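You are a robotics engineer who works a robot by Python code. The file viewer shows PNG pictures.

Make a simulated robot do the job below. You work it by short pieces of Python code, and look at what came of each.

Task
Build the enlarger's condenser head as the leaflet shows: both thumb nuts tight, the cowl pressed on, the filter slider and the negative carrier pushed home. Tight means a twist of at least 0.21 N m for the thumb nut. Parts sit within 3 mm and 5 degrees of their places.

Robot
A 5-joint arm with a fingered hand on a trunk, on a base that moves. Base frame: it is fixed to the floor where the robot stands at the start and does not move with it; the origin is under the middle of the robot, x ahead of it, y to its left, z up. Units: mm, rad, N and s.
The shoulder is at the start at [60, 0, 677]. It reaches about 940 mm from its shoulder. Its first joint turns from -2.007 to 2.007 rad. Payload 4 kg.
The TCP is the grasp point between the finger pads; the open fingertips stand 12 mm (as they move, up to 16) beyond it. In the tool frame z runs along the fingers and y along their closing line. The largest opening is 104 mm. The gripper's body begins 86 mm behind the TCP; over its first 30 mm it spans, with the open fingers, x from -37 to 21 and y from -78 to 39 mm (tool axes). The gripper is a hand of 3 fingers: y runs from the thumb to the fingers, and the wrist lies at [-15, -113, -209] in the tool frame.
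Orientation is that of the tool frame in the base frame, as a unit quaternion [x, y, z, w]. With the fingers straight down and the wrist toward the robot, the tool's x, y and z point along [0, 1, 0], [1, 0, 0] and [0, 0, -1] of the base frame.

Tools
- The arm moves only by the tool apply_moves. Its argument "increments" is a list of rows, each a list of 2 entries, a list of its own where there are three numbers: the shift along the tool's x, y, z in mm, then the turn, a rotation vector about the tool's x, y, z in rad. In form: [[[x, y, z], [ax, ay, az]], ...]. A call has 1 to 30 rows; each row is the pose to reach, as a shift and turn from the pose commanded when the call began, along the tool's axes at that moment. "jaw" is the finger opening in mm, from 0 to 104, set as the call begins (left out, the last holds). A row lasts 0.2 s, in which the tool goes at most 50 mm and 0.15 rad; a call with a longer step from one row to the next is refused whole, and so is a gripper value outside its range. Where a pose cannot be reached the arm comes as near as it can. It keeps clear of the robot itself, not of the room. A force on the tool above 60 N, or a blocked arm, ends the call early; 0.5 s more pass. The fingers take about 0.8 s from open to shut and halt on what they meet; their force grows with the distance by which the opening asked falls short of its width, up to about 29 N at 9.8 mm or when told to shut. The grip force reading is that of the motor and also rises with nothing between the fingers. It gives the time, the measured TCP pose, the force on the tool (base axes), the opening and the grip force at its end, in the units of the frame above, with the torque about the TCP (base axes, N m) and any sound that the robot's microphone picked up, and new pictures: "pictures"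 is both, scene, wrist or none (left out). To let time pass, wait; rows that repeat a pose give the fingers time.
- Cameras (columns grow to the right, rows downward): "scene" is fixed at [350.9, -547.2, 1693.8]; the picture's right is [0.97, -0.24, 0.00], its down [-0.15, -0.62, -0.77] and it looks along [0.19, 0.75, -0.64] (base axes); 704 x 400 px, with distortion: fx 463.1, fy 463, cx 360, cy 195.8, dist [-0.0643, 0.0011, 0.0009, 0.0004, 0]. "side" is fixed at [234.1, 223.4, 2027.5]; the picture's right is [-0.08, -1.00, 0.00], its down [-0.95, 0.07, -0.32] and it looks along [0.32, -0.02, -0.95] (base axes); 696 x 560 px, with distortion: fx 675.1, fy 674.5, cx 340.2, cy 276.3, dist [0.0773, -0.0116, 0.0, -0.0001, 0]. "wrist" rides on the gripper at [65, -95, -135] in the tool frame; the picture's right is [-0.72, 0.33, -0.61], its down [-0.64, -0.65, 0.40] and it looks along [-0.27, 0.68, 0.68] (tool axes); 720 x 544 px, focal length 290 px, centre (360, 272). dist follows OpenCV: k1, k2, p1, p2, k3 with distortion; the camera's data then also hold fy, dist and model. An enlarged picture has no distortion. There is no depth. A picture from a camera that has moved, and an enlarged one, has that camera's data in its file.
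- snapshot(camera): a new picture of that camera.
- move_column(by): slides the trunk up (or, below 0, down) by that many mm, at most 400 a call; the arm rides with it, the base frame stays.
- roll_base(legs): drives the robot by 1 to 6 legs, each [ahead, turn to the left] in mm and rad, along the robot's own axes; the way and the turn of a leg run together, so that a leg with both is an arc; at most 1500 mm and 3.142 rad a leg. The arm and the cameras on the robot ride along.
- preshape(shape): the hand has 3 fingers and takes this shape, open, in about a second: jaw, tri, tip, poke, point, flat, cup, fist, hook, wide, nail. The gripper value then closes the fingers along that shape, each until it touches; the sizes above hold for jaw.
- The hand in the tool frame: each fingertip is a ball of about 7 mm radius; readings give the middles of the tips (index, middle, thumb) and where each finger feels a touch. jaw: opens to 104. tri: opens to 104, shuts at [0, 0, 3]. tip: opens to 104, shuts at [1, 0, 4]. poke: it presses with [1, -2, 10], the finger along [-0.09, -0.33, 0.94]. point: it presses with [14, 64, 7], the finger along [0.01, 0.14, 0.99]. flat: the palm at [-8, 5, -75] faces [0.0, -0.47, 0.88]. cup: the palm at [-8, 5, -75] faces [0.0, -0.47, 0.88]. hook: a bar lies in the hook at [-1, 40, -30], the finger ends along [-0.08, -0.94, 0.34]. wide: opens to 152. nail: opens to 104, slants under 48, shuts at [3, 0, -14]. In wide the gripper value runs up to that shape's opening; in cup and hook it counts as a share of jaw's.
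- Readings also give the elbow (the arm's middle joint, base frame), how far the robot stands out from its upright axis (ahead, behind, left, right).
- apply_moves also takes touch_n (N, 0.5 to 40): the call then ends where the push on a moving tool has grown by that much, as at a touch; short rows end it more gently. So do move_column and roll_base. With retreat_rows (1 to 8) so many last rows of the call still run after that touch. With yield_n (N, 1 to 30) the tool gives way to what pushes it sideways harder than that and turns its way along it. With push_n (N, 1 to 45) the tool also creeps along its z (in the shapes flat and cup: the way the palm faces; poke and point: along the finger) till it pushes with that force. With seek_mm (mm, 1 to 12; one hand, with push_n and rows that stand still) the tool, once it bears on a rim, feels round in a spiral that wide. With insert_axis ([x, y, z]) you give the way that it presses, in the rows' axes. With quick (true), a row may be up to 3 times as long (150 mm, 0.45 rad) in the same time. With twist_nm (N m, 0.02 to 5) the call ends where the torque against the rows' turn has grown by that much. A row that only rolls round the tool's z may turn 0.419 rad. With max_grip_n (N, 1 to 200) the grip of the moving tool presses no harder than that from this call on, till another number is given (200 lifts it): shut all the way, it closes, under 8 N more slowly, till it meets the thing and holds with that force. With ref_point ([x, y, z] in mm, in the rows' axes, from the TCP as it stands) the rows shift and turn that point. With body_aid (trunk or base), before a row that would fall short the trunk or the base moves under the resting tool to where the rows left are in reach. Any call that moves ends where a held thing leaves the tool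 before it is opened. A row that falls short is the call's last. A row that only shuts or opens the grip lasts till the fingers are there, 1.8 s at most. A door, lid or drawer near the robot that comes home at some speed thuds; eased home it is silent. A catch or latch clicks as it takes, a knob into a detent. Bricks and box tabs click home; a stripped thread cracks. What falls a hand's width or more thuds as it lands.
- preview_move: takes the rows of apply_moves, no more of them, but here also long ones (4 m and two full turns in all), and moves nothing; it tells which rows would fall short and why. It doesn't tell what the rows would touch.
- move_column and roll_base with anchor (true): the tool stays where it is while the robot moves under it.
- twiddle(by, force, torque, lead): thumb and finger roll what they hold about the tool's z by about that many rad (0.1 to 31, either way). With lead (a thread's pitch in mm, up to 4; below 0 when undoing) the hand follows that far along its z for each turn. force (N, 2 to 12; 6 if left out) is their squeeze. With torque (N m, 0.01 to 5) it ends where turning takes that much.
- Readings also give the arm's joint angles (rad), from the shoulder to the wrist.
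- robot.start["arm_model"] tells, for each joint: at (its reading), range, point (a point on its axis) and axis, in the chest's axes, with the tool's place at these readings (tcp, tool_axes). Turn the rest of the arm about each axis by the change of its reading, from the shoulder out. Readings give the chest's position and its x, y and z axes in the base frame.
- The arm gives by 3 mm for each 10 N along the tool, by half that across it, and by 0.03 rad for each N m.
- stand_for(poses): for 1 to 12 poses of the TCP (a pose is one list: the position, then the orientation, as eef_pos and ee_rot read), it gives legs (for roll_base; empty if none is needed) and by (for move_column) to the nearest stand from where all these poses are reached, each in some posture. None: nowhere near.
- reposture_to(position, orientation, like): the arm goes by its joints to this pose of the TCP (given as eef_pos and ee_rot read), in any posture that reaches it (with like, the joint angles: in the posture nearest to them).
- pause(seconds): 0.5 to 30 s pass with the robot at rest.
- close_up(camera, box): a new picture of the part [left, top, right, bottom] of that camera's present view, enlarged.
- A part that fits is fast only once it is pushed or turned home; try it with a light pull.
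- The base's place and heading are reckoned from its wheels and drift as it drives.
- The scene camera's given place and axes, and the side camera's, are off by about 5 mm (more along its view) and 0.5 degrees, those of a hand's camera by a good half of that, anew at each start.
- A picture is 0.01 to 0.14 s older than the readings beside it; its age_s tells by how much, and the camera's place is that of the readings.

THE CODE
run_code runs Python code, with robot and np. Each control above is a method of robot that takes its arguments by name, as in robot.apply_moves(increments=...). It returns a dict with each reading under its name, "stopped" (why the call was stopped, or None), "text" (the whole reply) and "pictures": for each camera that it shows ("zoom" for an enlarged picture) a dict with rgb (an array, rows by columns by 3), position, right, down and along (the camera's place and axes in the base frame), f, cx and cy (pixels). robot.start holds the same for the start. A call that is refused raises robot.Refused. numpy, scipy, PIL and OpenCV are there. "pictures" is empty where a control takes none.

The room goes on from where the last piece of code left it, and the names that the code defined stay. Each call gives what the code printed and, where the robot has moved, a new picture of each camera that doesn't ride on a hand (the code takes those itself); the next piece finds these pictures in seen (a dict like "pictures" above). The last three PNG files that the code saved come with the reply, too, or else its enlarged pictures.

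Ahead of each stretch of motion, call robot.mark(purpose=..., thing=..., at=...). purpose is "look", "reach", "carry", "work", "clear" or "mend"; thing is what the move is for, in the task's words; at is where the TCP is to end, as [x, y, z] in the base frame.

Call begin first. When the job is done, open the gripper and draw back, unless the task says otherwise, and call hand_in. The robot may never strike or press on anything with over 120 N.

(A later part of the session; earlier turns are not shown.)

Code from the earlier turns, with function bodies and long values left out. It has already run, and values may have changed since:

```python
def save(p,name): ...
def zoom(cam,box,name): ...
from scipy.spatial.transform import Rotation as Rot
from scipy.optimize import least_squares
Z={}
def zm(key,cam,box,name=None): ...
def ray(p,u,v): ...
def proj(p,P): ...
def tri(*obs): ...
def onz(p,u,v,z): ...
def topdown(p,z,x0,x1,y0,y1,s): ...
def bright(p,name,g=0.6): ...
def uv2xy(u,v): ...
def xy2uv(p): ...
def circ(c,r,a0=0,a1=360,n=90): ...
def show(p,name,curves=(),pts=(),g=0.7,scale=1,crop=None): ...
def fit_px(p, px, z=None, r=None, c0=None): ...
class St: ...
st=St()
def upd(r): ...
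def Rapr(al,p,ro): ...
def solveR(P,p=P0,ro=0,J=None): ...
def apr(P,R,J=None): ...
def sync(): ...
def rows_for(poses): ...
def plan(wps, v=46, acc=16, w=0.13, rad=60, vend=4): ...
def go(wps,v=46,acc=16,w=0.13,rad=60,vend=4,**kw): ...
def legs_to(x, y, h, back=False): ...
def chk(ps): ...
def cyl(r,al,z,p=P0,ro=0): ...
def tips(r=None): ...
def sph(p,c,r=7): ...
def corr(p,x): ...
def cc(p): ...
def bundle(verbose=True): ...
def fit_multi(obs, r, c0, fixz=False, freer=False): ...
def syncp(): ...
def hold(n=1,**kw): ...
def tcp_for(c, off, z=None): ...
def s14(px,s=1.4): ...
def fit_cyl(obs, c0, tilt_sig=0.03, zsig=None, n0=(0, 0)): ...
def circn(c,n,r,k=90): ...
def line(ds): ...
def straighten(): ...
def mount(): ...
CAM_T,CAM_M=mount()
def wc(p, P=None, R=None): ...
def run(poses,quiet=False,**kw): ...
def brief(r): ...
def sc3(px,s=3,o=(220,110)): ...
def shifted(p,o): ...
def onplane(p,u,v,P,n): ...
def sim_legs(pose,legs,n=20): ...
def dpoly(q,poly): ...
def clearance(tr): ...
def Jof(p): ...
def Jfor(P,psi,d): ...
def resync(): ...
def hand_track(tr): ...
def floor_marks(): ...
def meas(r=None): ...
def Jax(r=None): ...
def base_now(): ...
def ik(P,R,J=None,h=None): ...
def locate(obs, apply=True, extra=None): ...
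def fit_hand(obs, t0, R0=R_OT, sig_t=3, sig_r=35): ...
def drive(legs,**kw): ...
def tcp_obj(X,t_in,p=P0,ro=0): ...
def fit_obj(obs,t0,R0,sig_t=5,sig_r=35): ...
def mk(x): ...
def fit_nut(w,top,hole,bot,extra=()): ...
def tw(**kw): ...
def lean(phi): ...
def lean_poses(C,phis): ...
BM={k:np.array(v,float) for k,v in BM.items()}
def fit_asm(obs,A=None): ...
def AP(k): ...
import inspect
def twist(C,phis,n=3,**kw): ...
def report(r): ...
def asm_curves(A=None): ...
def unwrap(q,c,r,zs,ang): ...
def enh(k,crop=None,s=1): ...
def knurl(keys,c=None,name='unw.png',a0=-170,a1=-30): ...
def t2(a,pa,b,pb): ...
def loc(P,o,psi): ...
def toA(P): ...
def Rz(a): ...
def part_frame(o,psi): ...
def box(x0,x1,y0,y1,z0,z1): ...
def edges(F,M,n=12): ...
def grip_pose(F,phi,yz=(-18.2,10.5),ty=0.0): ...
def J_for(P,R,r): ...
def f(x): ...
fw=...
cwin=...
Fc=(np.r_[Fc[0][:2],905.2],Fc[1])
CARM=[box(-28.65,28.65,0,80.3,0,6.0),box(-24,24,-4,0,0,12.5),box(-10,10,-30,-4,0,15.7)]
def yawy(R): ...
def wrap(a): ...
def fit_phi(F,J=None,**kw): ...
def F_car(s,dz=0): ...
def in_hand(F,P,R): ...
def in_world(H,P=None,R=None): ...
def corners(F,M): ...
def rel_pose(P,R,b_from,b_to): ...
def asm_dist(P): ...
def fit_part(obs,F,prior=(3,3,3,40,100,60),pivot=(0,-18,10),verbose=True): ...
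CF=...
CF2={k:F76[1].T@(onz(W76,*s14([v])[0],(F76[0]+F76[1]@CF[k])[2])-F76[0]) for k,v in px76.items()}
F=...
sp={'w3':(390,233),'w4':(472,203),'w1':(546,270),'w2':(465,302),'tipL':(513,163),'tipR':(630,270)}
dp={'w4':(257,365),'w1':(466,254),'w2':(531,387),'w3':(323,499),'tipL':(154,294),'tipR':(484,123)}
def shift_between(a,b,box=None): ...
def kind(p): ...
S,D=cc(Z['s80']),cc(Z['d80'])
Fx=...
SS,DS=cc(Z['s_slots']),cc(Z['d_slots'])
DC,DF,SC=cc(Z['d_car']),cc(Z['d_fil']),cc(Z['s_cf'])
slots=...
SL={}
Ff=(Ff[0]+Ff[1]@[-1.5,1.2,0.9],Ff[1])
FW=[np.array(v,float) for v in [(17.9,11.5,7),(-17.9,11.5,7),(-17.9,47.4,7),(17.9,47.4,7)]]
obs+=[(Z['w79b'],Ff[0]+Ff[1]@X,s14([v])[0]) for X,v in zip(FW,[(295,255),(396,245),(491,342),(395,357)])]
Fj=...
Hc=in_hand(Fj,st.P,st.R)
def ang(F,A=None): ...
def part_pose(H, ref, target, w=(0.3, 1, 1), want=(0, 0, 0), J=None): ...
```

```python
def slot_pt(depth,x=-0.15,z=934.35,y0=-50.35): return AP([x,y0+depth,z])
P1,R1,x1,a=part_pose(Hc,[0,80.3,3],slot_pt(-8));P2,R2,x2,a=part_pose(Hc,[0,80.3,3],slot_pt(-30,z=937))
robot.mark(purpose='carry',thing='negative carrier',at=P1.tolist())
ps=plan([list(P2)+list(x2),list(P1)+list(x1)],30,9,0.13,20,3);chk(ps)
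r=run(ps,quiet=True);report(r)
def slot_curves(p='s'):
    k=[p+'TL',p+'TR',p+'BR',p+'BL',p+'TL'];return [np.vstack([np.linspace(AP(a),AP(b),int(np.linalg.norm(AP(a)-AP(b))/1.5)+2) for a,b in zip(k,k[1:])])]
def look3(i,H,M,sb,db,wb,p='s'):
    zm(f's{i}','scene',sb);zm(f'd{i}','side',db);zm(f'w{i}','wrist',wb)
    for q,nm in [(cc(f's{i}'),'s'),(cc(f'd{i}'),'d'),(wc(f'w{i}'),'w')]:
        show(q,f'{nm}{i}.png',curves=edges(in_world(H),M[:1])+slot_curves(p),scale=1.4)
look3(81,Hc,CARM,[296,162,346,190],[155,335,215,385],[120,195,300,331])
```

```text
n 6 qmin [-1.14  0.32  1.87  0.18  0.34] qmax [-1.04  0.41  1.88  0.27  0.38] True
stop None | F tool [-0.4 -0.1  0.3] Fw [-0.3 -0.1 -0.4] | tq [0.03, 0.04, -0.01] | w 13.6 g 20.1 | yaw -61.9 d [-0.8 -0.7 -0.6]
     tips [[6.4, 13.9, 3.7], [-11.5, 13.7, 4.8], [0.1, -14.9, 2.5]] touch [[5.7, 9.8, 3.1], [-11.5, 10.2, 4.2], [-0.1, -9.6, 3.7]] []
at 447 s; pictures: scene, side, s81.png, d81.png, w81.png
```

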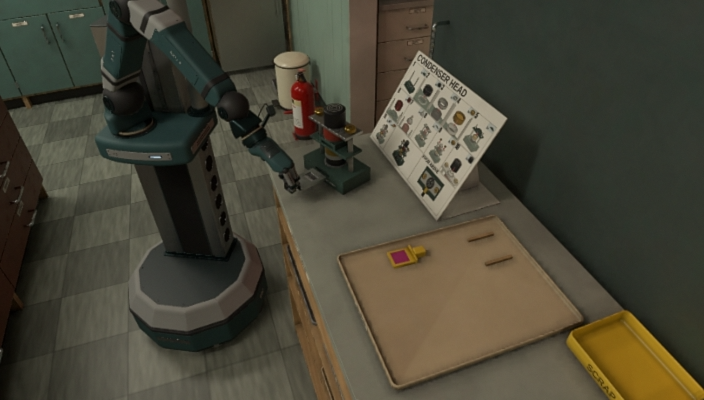

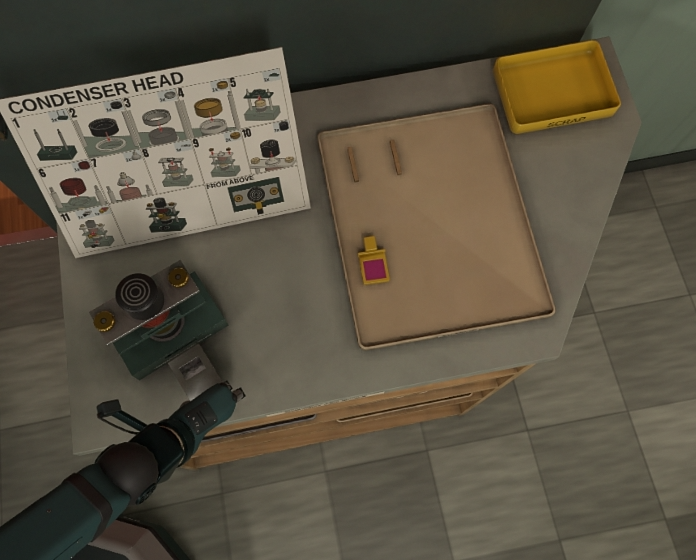

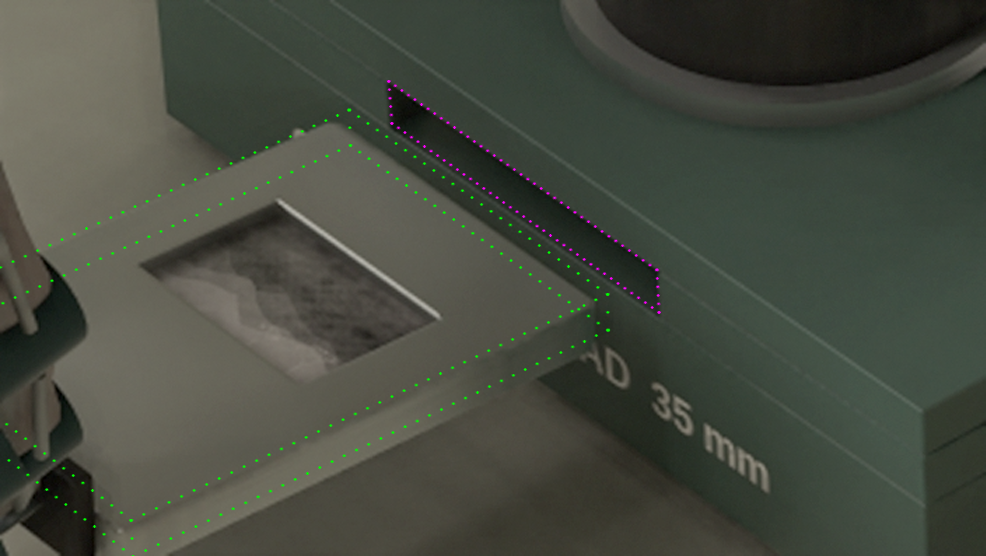

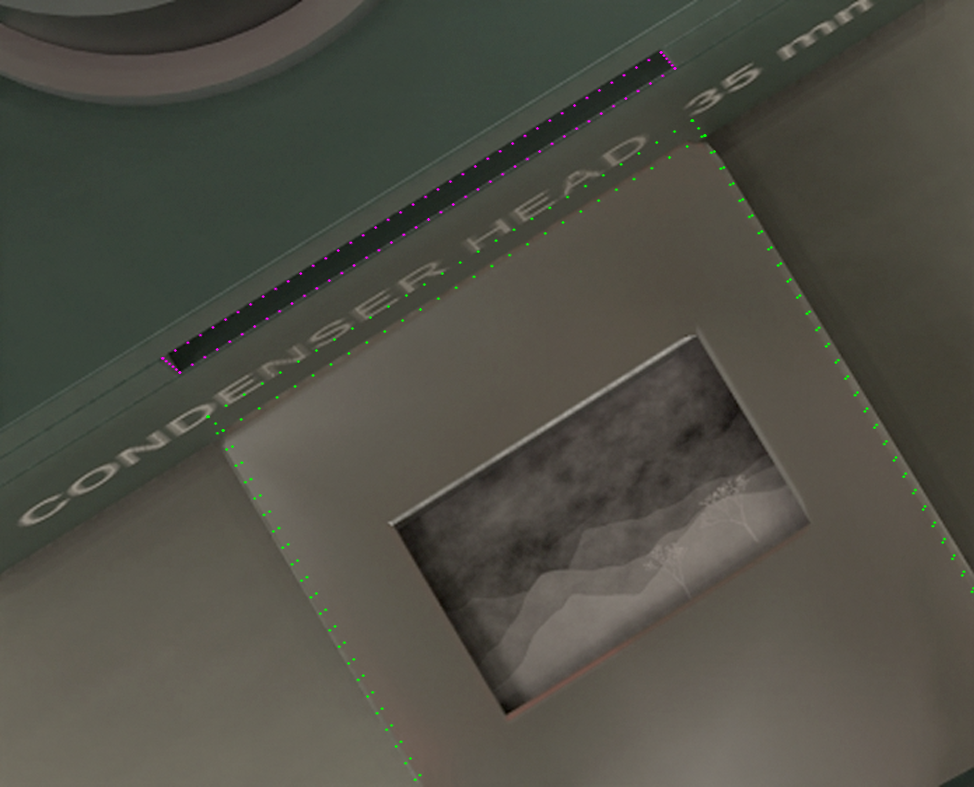

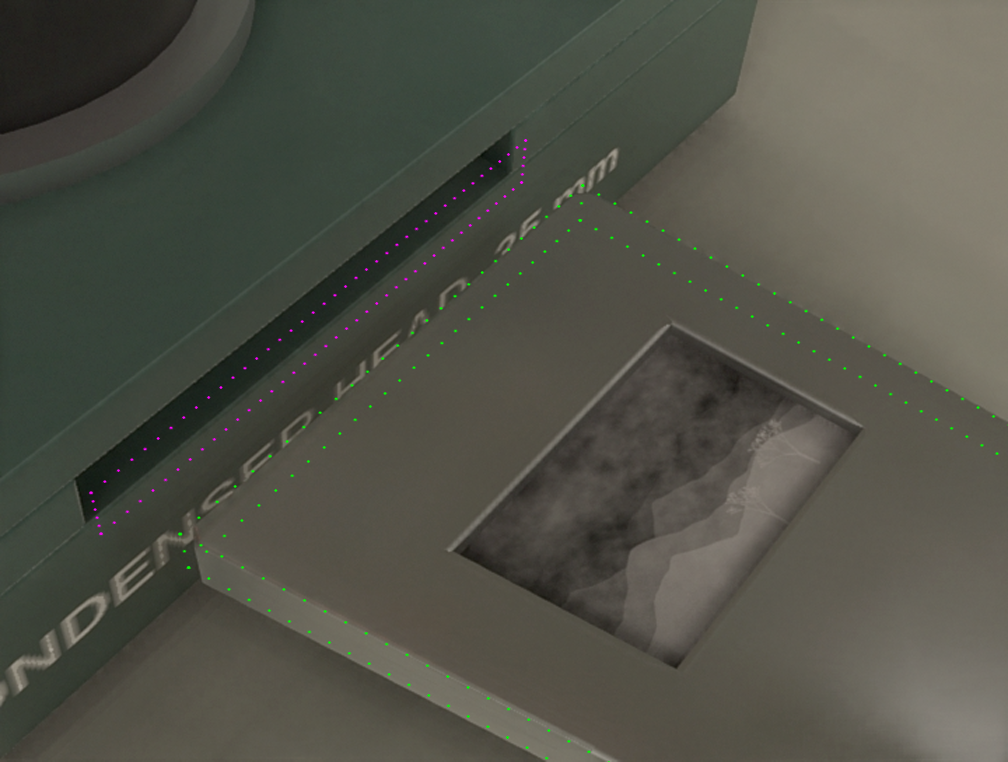

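```python
def place_wrist(W,obs):
    def f(x):
        q=corr(W,x);return [e for X,uv in obs for e in (proj(q,X)[0]-uv)*np.linalg.norm(X-q['position'])/q['f']/0.3]+list(x/[4,4,4,3,3,3])
    s=least_squares(f,np.zeros(6));print('wrist',np.round(s.x,1),np.round(s.fun[:-6]*0.3,1));return corr(W,s.x)
W=place_wrist(wc('w81'),[(AP(k),s14([v])[0]) for k,v in {'sTL':(75,480),'sBL':(85,522),'sTR':(513,129),'sBR':(511,172)}.items()])
S,D=cc('s81'),cc('d81')
CF.update({'w1':[18.3,62.6,6.0],'w2':[18.3,38,6.0],'w3':[-18.3,38,6.0],'w4':[-18.3,62.6,6.0]})
oS=[(S,CF[k],s14([v])[0]) for k,v in {'w4':(277,199),'w1':(442,318),'w2':(304,383),'w3':(138,266)}.items()]
oD=[(D,CF[k],s14([v])[0]) for k,v in {'w4':(388,522),'w1':(697,333),'w2':(811,522),'w3':(506,717)}.items()]
oW=[(W,CF[k],s14([v])[0]) for k,v in {'w4':(446,549),'w1':(672,321),'w2':(864,427),'w3':(678,669)}.items()]
for nm,o in [('SD',oS+oD),('SW',oS+oW),('all',oS+oD+oW)]:
    Fj=fit_part(o,in_world(Hc),prior=(5,5,5,15,15,15),pivot=(0,50,6));print(nm,'tip',np.round(toA(Fj[0]+Fj[1]@[0,80.3,3]),2),np.round(ang(Fj),2))
for q,nm in [(S,'s'),(D,'d'),(W,'w')]: show(q,f'{nm}81.png',curves=edges(Fj,CARM[:1])+slot_curves(),scale=1.4)
```

```text
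wrist [ 1.   1.1  0.5 -0.2  0.1  0.1] [-0.   0.   0.  -0.   0.1  0.  -0.1 -0. ]
shift [ 0.1 -2.1 -0.7] rot deg (pitch,roll,yaw) [-0.32 -0.24  0.58] res [ 0.3  0.   0.5 -0.1 -0.2  0.3 -0.2 -0.2  0.   0.1 -0.  -0.4  0.2  0.  -0.3  0.2]
SD tip [ -0.39 -60.53 933.57] [-2.94 -0.29  0.39]
shift [ 0.2 -2.2 -0.6] rot deg (pitch,roll,yaw) [-0.23  0.22  0.57] res [ 0.4 -0.1  0.6 -0.  -0.1  0.4 -0.2 -0.2  0.   0.3 -0.1 -0.3  0.5 -0.1 -0.1  0.5]
SW tip [ -0.24 -60.57 933.72] [-2.85  0.17  0.37]
shift [ 0.2 -2.2 -0.6] rot deg (pitch,roll,yaw) [-0.33  0.23  0.6 ] res [ 0.3 -0.1  0.6 -0.  -0.2  0.4 -0.2 -0.3  0.1  0.1  0.1 -0.4  0.4  0.  -0.2  0.1 -0.   0.4 -0.2 -0.2  0.5 -0.1 -0.1  0.5]
all tip [ -0.32 -60.57 933.68] [-2.95  0.18  0.4 ]
at 447 s; pictures: s81.png, d81.png, w81.png
```

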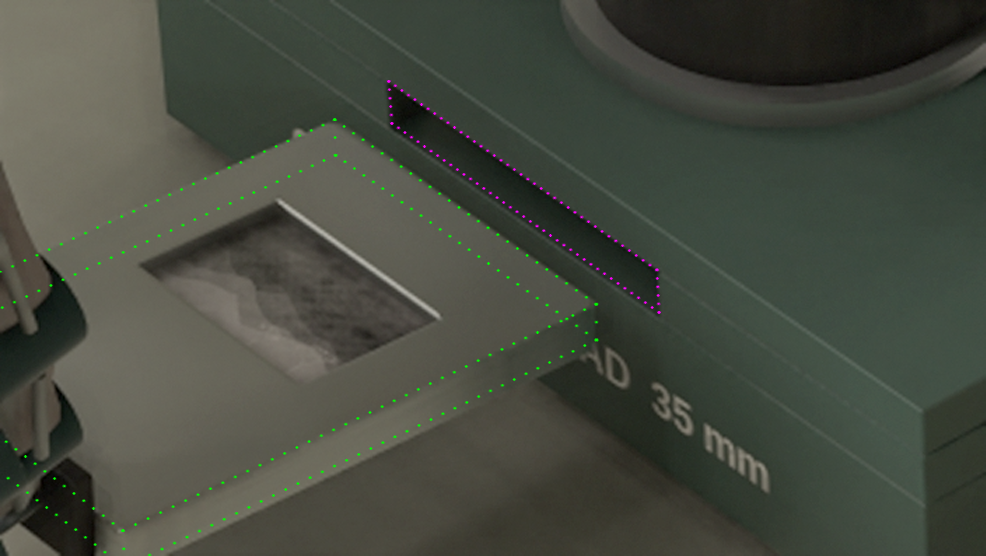

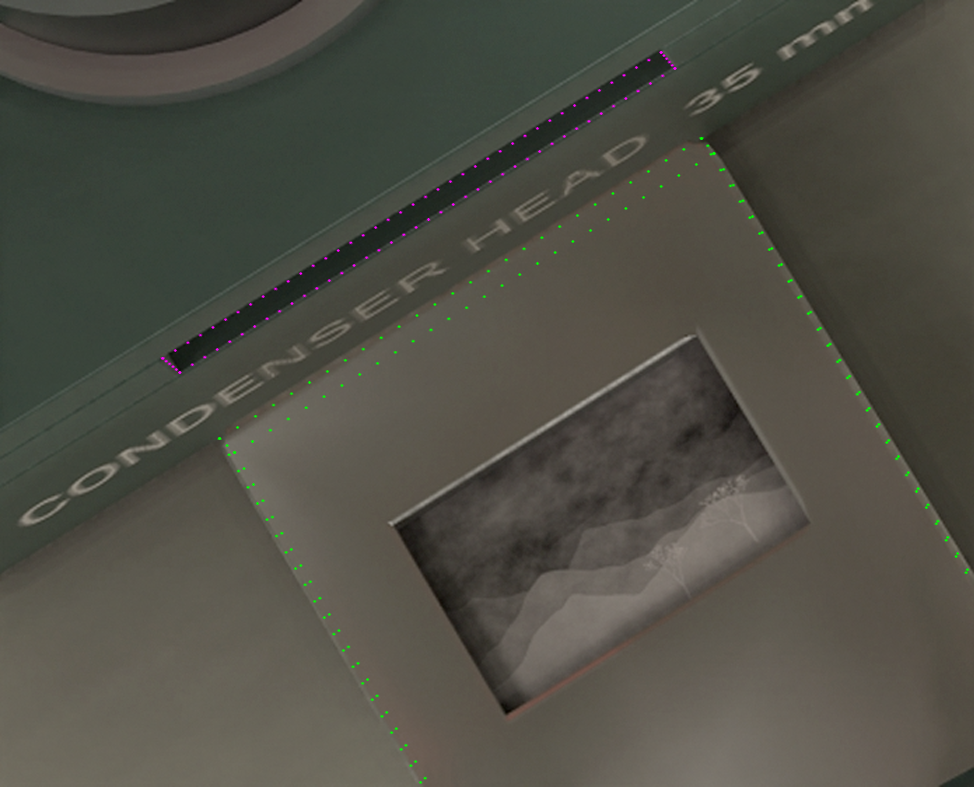

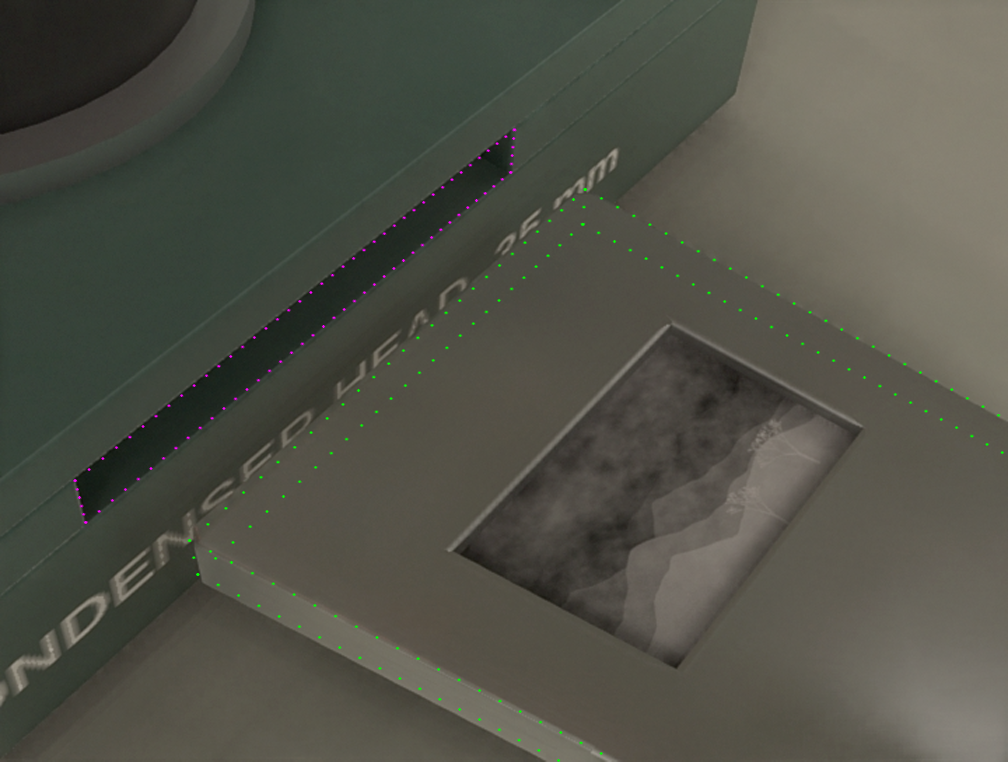

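```python
Hc=in_hand(Fj,st.P,st.R)
def ins_pose(H,L,th,depth,**kw):
    # keep the middle of the inserted length on the slot's axis
    m=max(depth,0)*0.6
    return part_pose(H,[0,L-m,th/2],slot_pt(depth-m,**kw))[:2]
robot.mark(purpose='work',thing='negative carrier',at=ins_pose(Hc,80.3,6,80.3)[0].tolist())
ps=[ins_pose(Hc,80.3,6,d,z=934.5) for d in [-7.5,-4,-1.2,1.2,4,8,13,18,22]]
r=run(ps,touch_n=2.5,quiet=True);report(r)
look3(82,Hc,CARM,[296,162,346,190],[155,335,215,385],[120,195,360,376])
```

```text
stop None | F tool [ 0.5 -0.5  1.4] Fw [ 0.5  0.8 -1.2] | tq [-0.01, 0.03, 0.05] | w 13.8 g 20.1 | yaw -62.4 d [-0.4 -1.9 -1.5]
     tips [[5.2, 14.9, 4.3], [-11.5, 13.7, 4.8], [0.1, -14.9, 2.5]] touch [[4.8, 10.1, 4.2], [-11.2, 9.9, 3.6], [-0.2, -9.7, 3.0]] []
at 449 s; pictures: scene, side, s82.png, d82.png, w82.png
```

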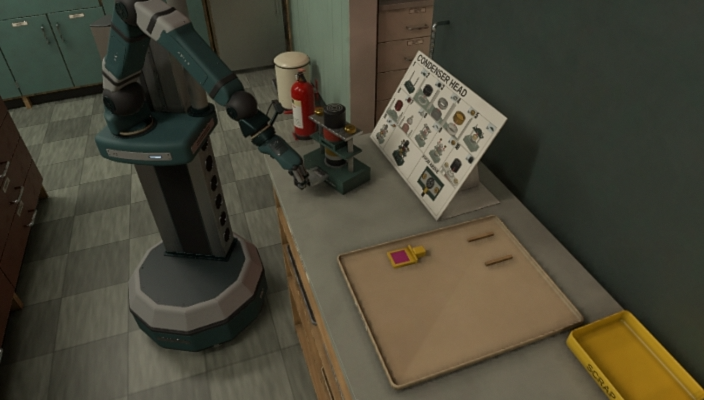

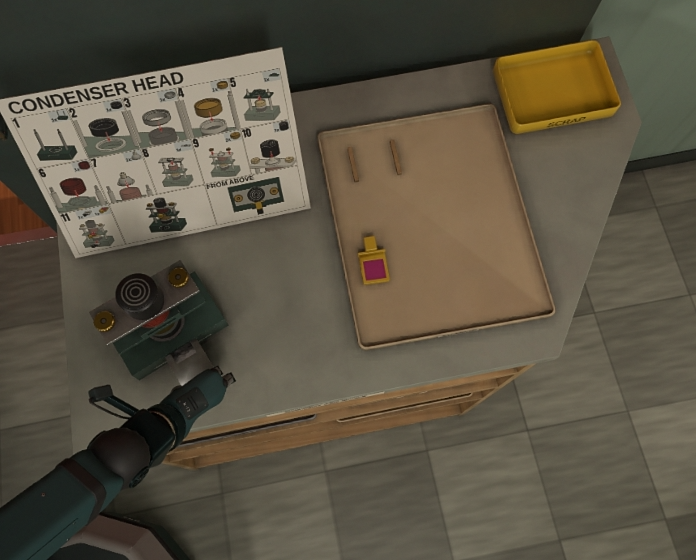

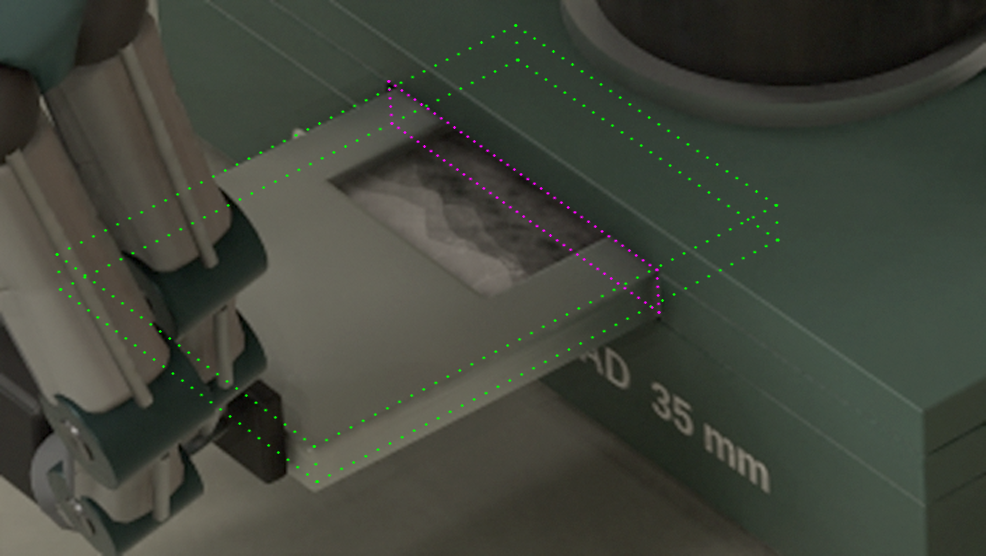

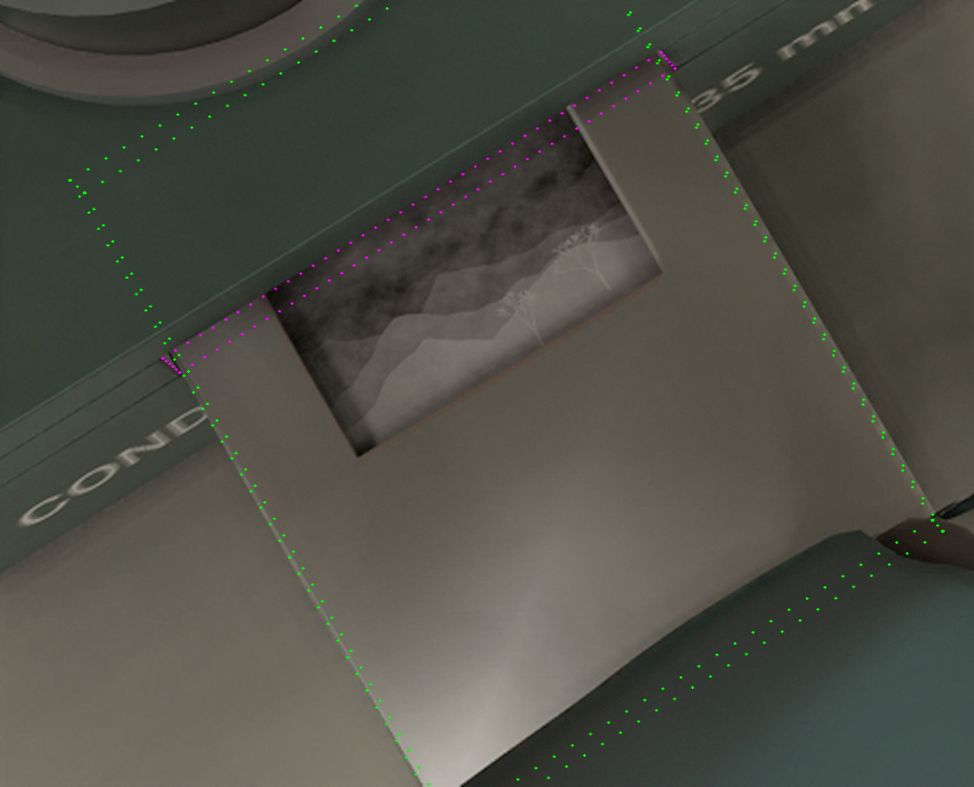

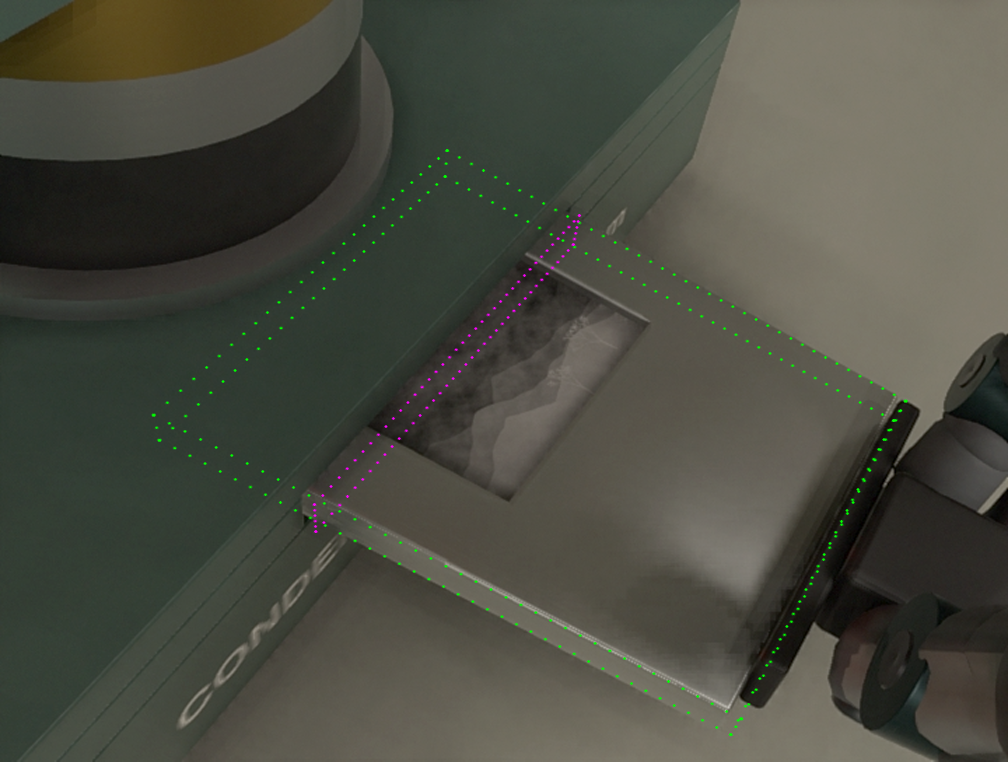

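```python
def ins2(H,L,th,depth,b=1.0,**kw):
    # the pinch point rides on the slot's axis; b blends over from ins_pose
    P1,R1=ins_pose(H,L,th,depth,**kw);P2,R2=part_pose(H,[0,-18,th/2],slot_pt(depth-L-18,**kw))[:2]
    P=P1+(P2-P1)*b;return P,solveR(P,*apr(P2,R2)[1:])
Pe,Re=ins2(Hc,80.3,6,80.3,z=935.0,x=-0.5)
for nm,q in [('cam',CAM_T),('body',[21,39,-86]),('body',[21,-78,-86]),('body',[21,-78,-116]),('thenar',[24,-30,-50]),('index',[14,25,-30])]: print(nm,np.round(toA(Pe+Re@np.array(q,float))))
ps=[ins2(Hc,80.3,6,d,b=min(1,(d-22)/20),z=935.0,x=-0.5) for d in [25,30,35,40,45,50,55,60,65,70,74,76]]
chk(ps)
r=run(ps,touch_n=3.5,quiet=True);report(r)
look3(83,Hc,CARM,[296,150,356,190],[135,315,215,385],[200,245,400,396])
```

```text
cam [ -96.  -52. 1096.]
body [  37.  -77. 1034.]
body [ -80.  -75. 1034.]
body [ -80.  -86. 1062.]
thenar [ -32.  -61. 1002.]
index [ 23. -64. 979.]
n 12 qmin [-1.27  0.44  1.79  0.14  0.46] qmax [-1.19  0.48  1.85  0.15  0.54] True
stop None | F tool [-1.5  0.2  3.4] Fw [-0.1 -0.3 -3.7] | tq [-0.04, 0.07, 0.03] | w 13.9 g 20.0 | yaw -62.1 d [ 0.5 -2.3 -0.5]
     tips [[5.2, 14.9, 4.3], [-11.5, 13.7, 4.8], [0.1, -14.9, 2.5]] touch [[4.9, 9.9, 4.0], [-10.5, 10.8, 3.5], [-0.2, -10.1, 3.7]] []
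at 453 s; pictures: scene, side, s83.png, d83.png, w83.png
```

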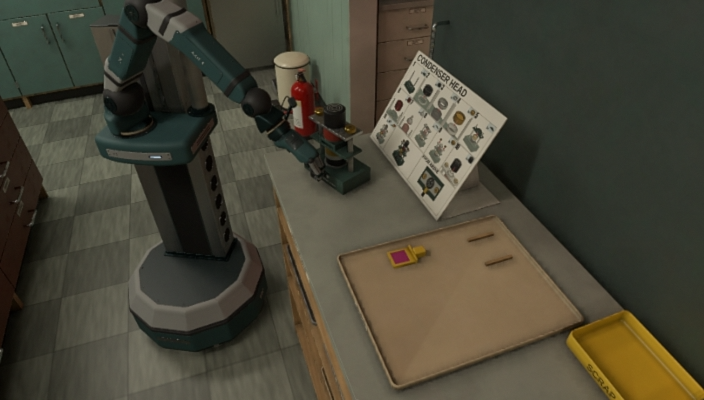

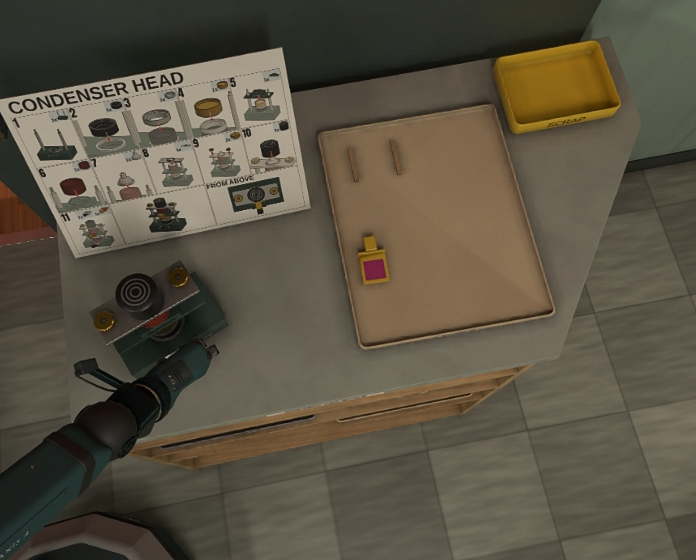

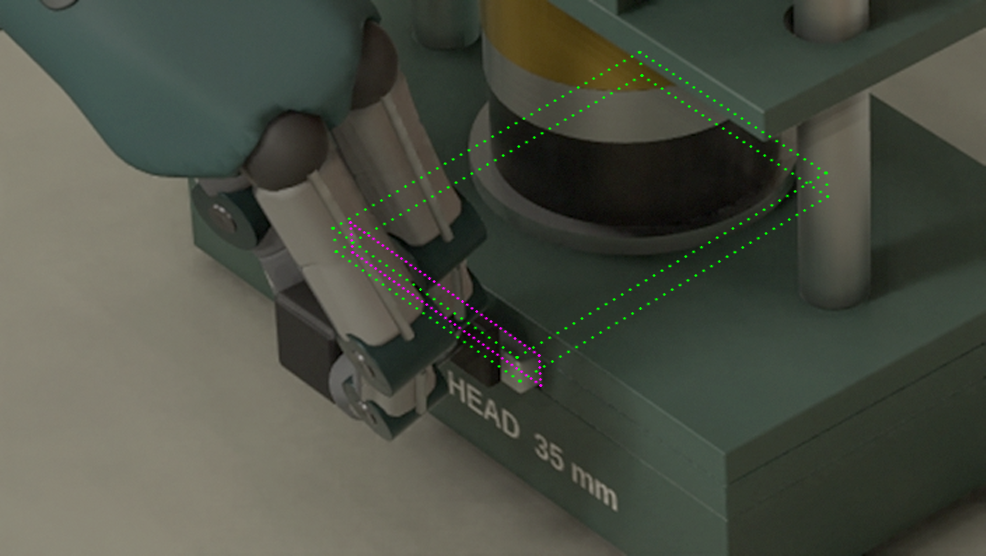

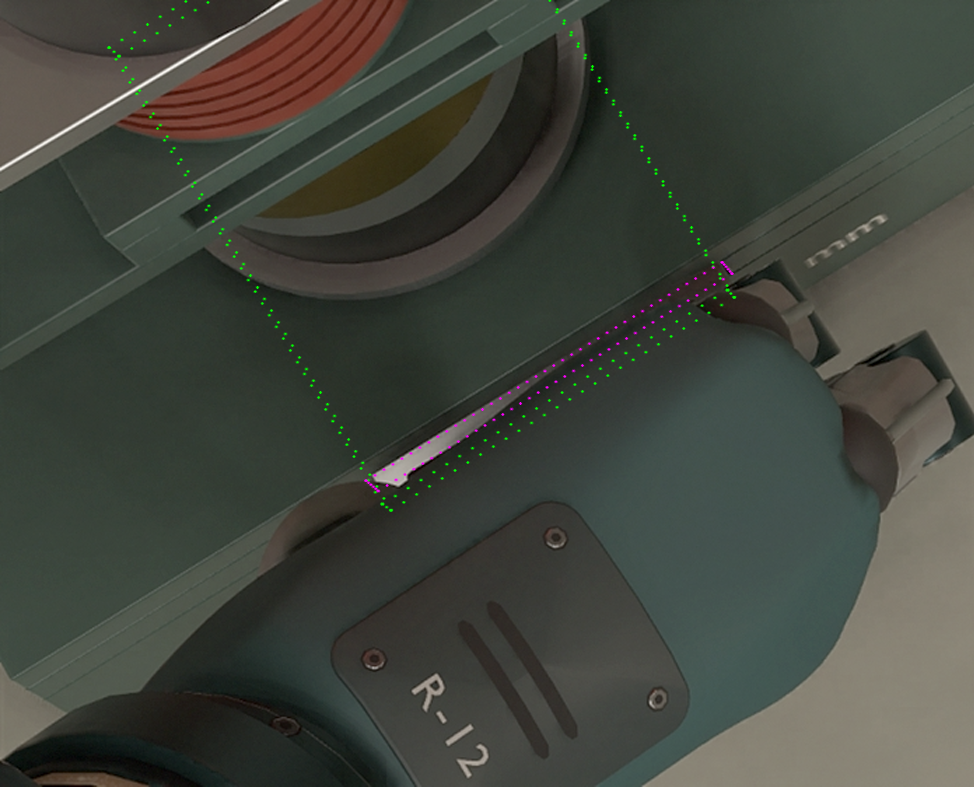

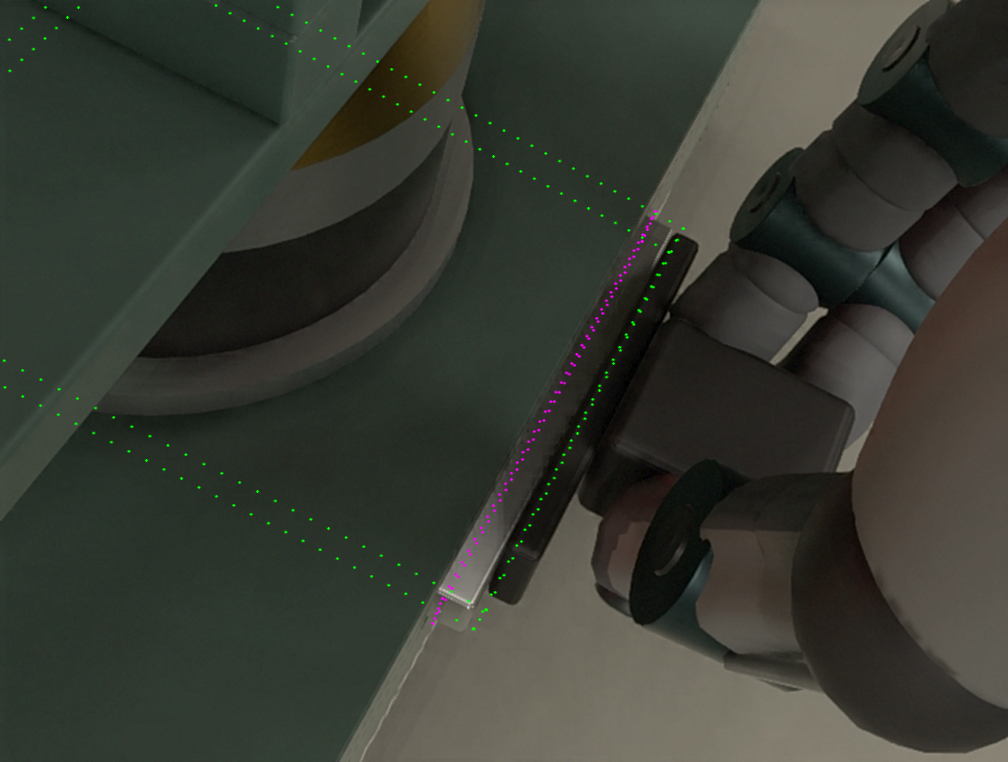

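```python
ps=[ins2(Hc,80.3,6,d,z=z,x=-0.5) for d,z in [(77,933.8),(78.5,933),(80,932.8),(81.3,932.8),(82.5,932.8),(83.5,932.8)]]
r=run(ps,touch_n=8,quiet=True);report(r);print([l for l in r['text'].split('\n') if 'heard' in l])
look3(84,Hc,CARM,[296,150,356,190],[135,315,215,385],[200,245,400,396])
```

```text
stop None | F tool [-5.8 -0.  -1.1] Fw [-5.2 -2.7 -1. ] | tq [-0.02, 0.06, 0.0] | w 13.8 g 20.0 | yaw -62.2 d [-2.6 -1.6  2.4]
     tips [[5.2, 14.9, 4.3], [-11.9, 14.3, 4.1], [0.1, -14.2, 3.6]] touch [[4.6, 10.0, 3.1], [-11.6, 10.6, 4.2], [-1.2, -9.8, 3.8]] []
[]
at 454 s; pictures: scene, side, s84.png, d84.png, w84.png
```

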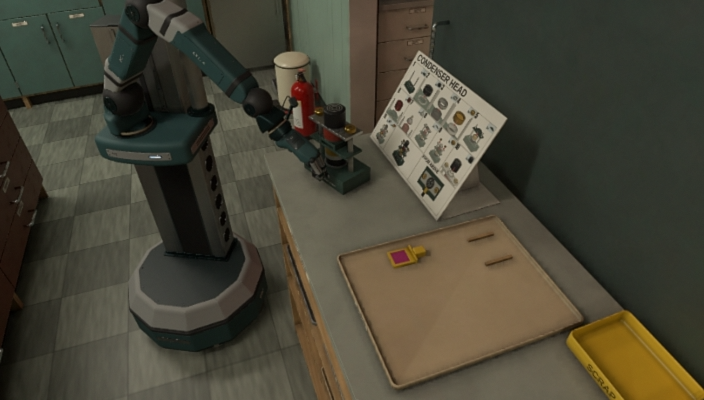

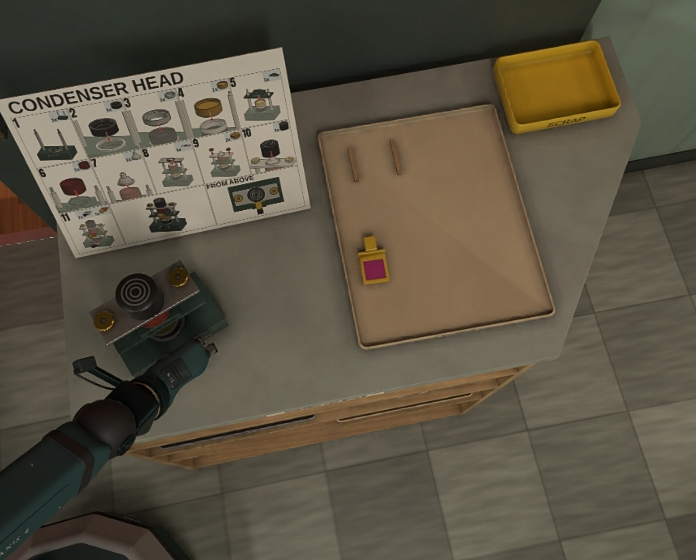

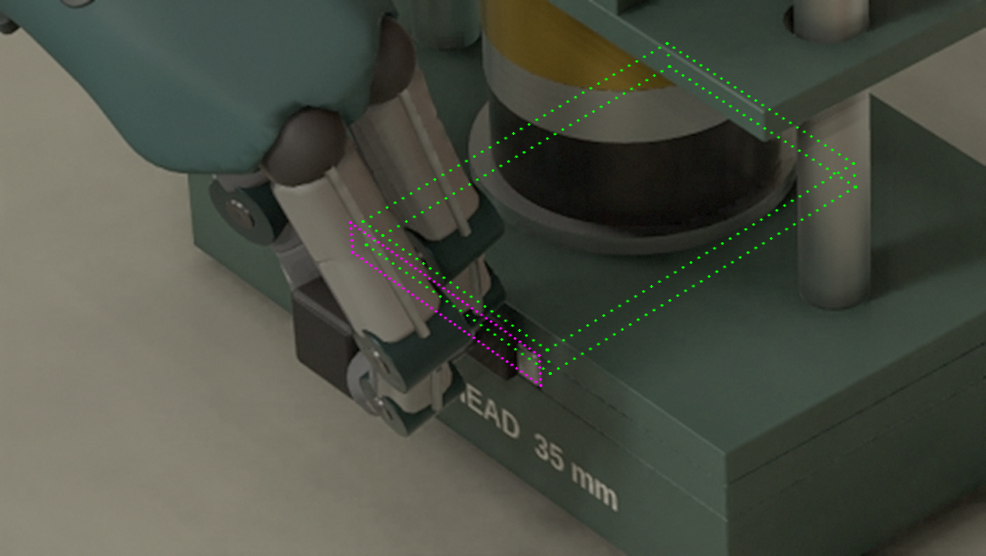

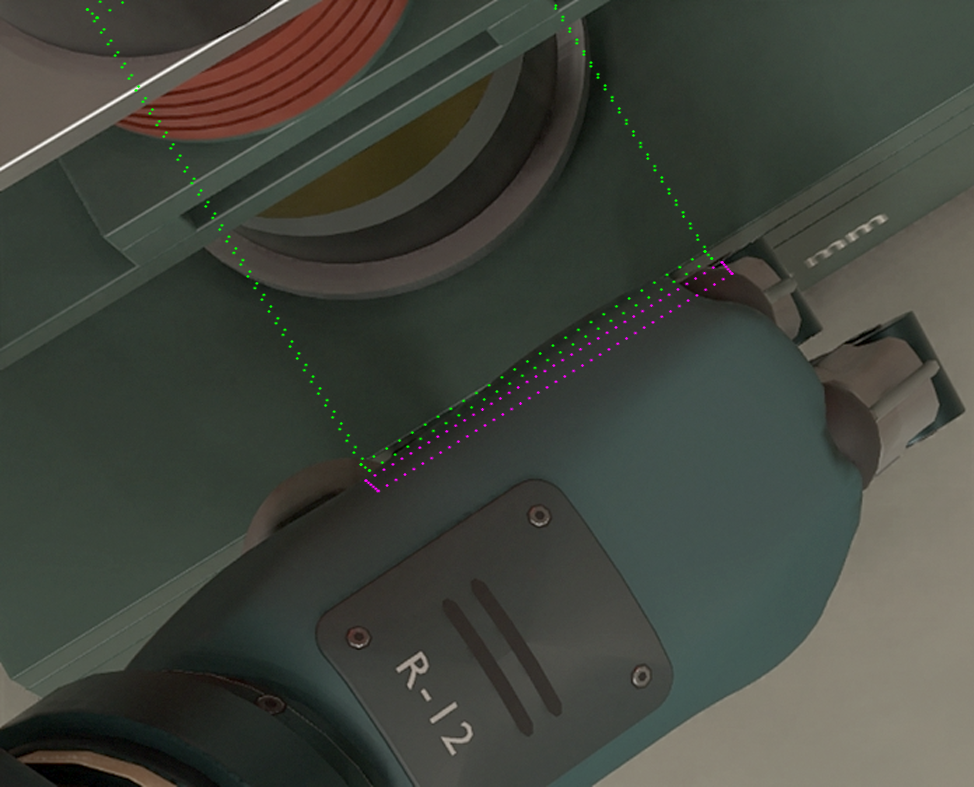

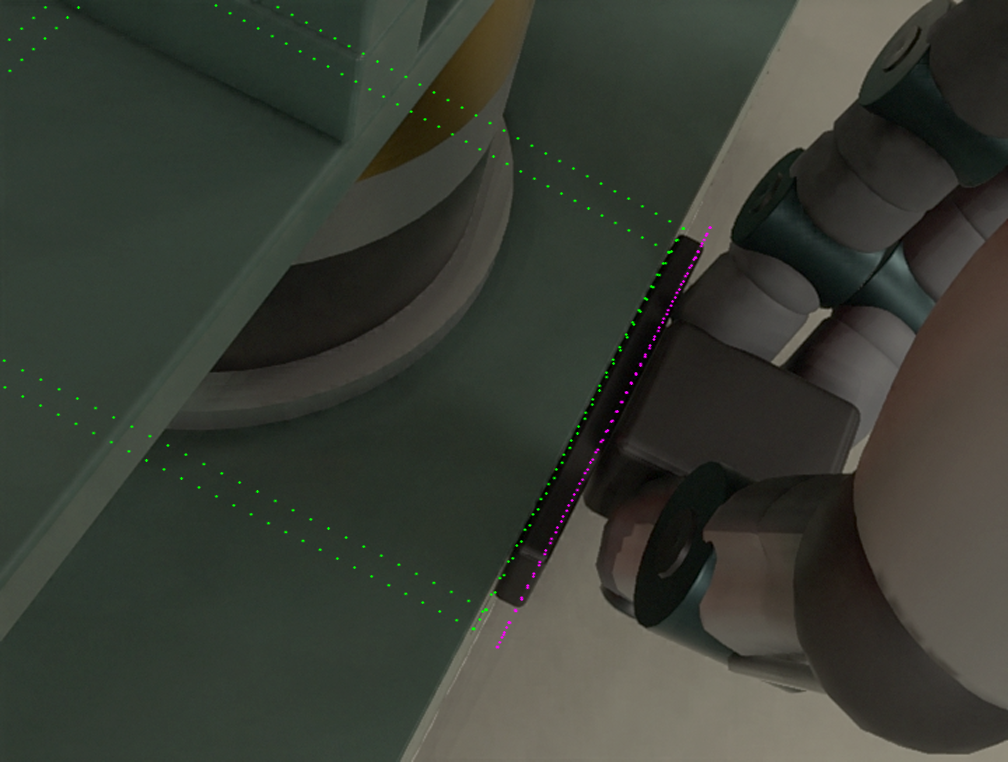

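```python
ps=[ins2(Hc,80.3,6,d,z=z,x=-0.5) for d,z in [(84,931.6),(84.8,930.7),(85.7,930.5),(86.6,930.5)]]
r=run(ps,touch_n=7,quiet=True);report(r);print([l for l in r['text'].split('\n') if 'heard' in l])
zm('s85','scene',[296,150,356,190]);print(shift_between(Z['s84'],Z['s85'],[450,150,700,390]));show(cc('s85'),'s85.png',curves=slot_curves(),scale=1.4)
```

```text
stop stopped in row 4: the force on the tool changed by as much as was asked; the commanded pose now lies on the row's line, as far along as the tool got | F tool [-3.9  2.1 -3.6] Fw [-3.4 -4.1  2. ] | tq [-0.01, 0.05, 0.03] | w 13.9 g 20.1 | yaw -62.2 d [0. 0. 0.]
     tips [[5.2, 14.9, 4.3], [-11.9, 14.3, 4.1], [0.1, -14.2, 3.6]] touch [[5.6, 9.7, 4.3], [-12.2, 10.2, 3.6], [-1.5, -10.2, 3.6]] []
[]
((0.04295076782774743, -0.0629494111818758), 0.8551970048268636)
at 456 s; pictures: scene, side, s85.png
```

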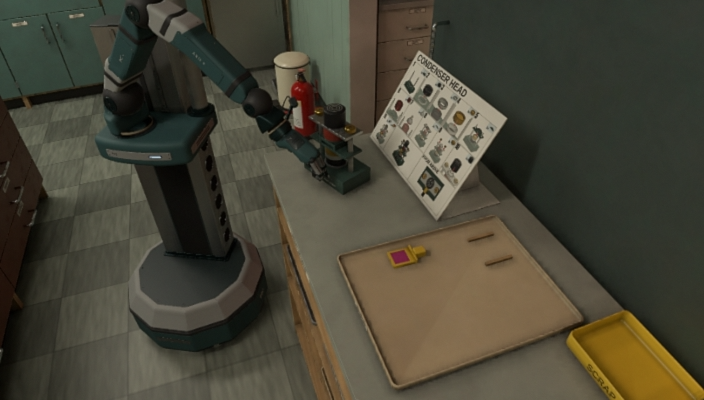

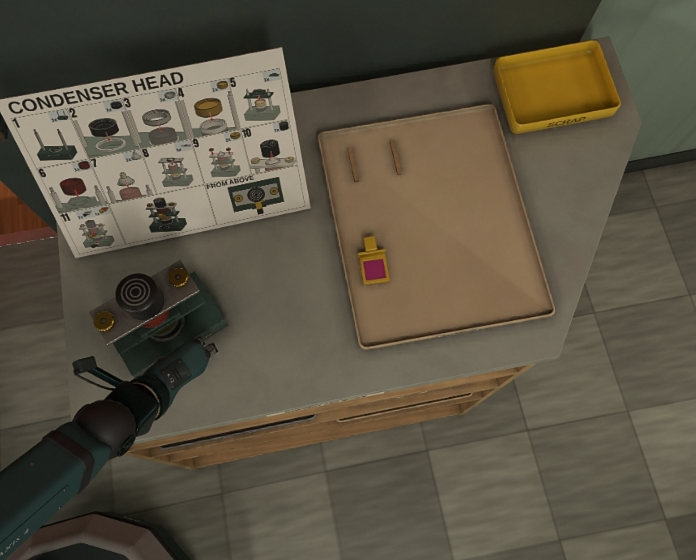

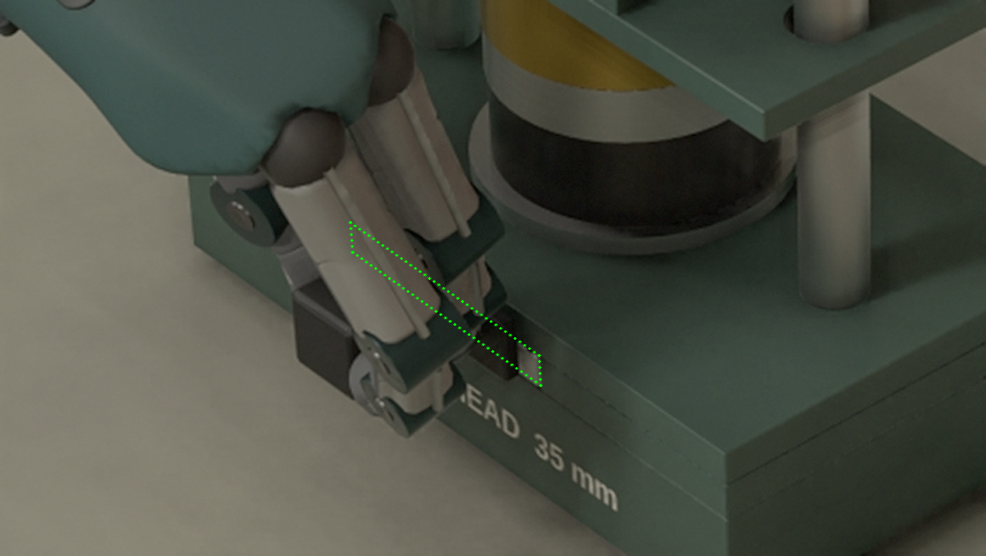

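```python
inw=st.A[1][:,1];rgt=st.A[1][:,0]
P_rest=st.P.copy();R_rest=st.R.copy()
ps=[(P_rest+inw*d+rgt*0.5,R_rest) for d in [1.5,3.2,4.8,6,6,6]]
r=run(ps,quiet=True);report(r);print('along',(st.G[0]@np.array(r['mean force']))@inw,[l for l in r['text'].split('\n') if 'heard' in l])
zm('s86','scene',[296,150,356,190]);print(shift_between(Z['s84'],Z['s86'],[450,150,700,390]));show(cc('s86'),'s86.png',curves=slot_curves(),scale=1.4)
```

```text
stop None | F tool [-12.1  -0.8  -8. ] Fw [-12.9  -5.9   3.2] | tq [-0.03, 0.1, -0.1] | w 14.5 g 19.7 | yaw -62.4 d [-4.3 -2.3 -1. ]
     tips [[4.1, 13.5, 3.5], [-11.9, 14.3, 4.1], [-1.3, -14.5, 3.7]] touch [[5.5, 9.7, 4.3], [-11.8, 10.0, 4.6], [-2.3, -10.0, 2.5]] []
along -14.11890724466806 []
((-0.026115414067120923, -0.06510155839802678), 0.7869548891067505)
at 457 s; pictures: scene, side, s86.png
```

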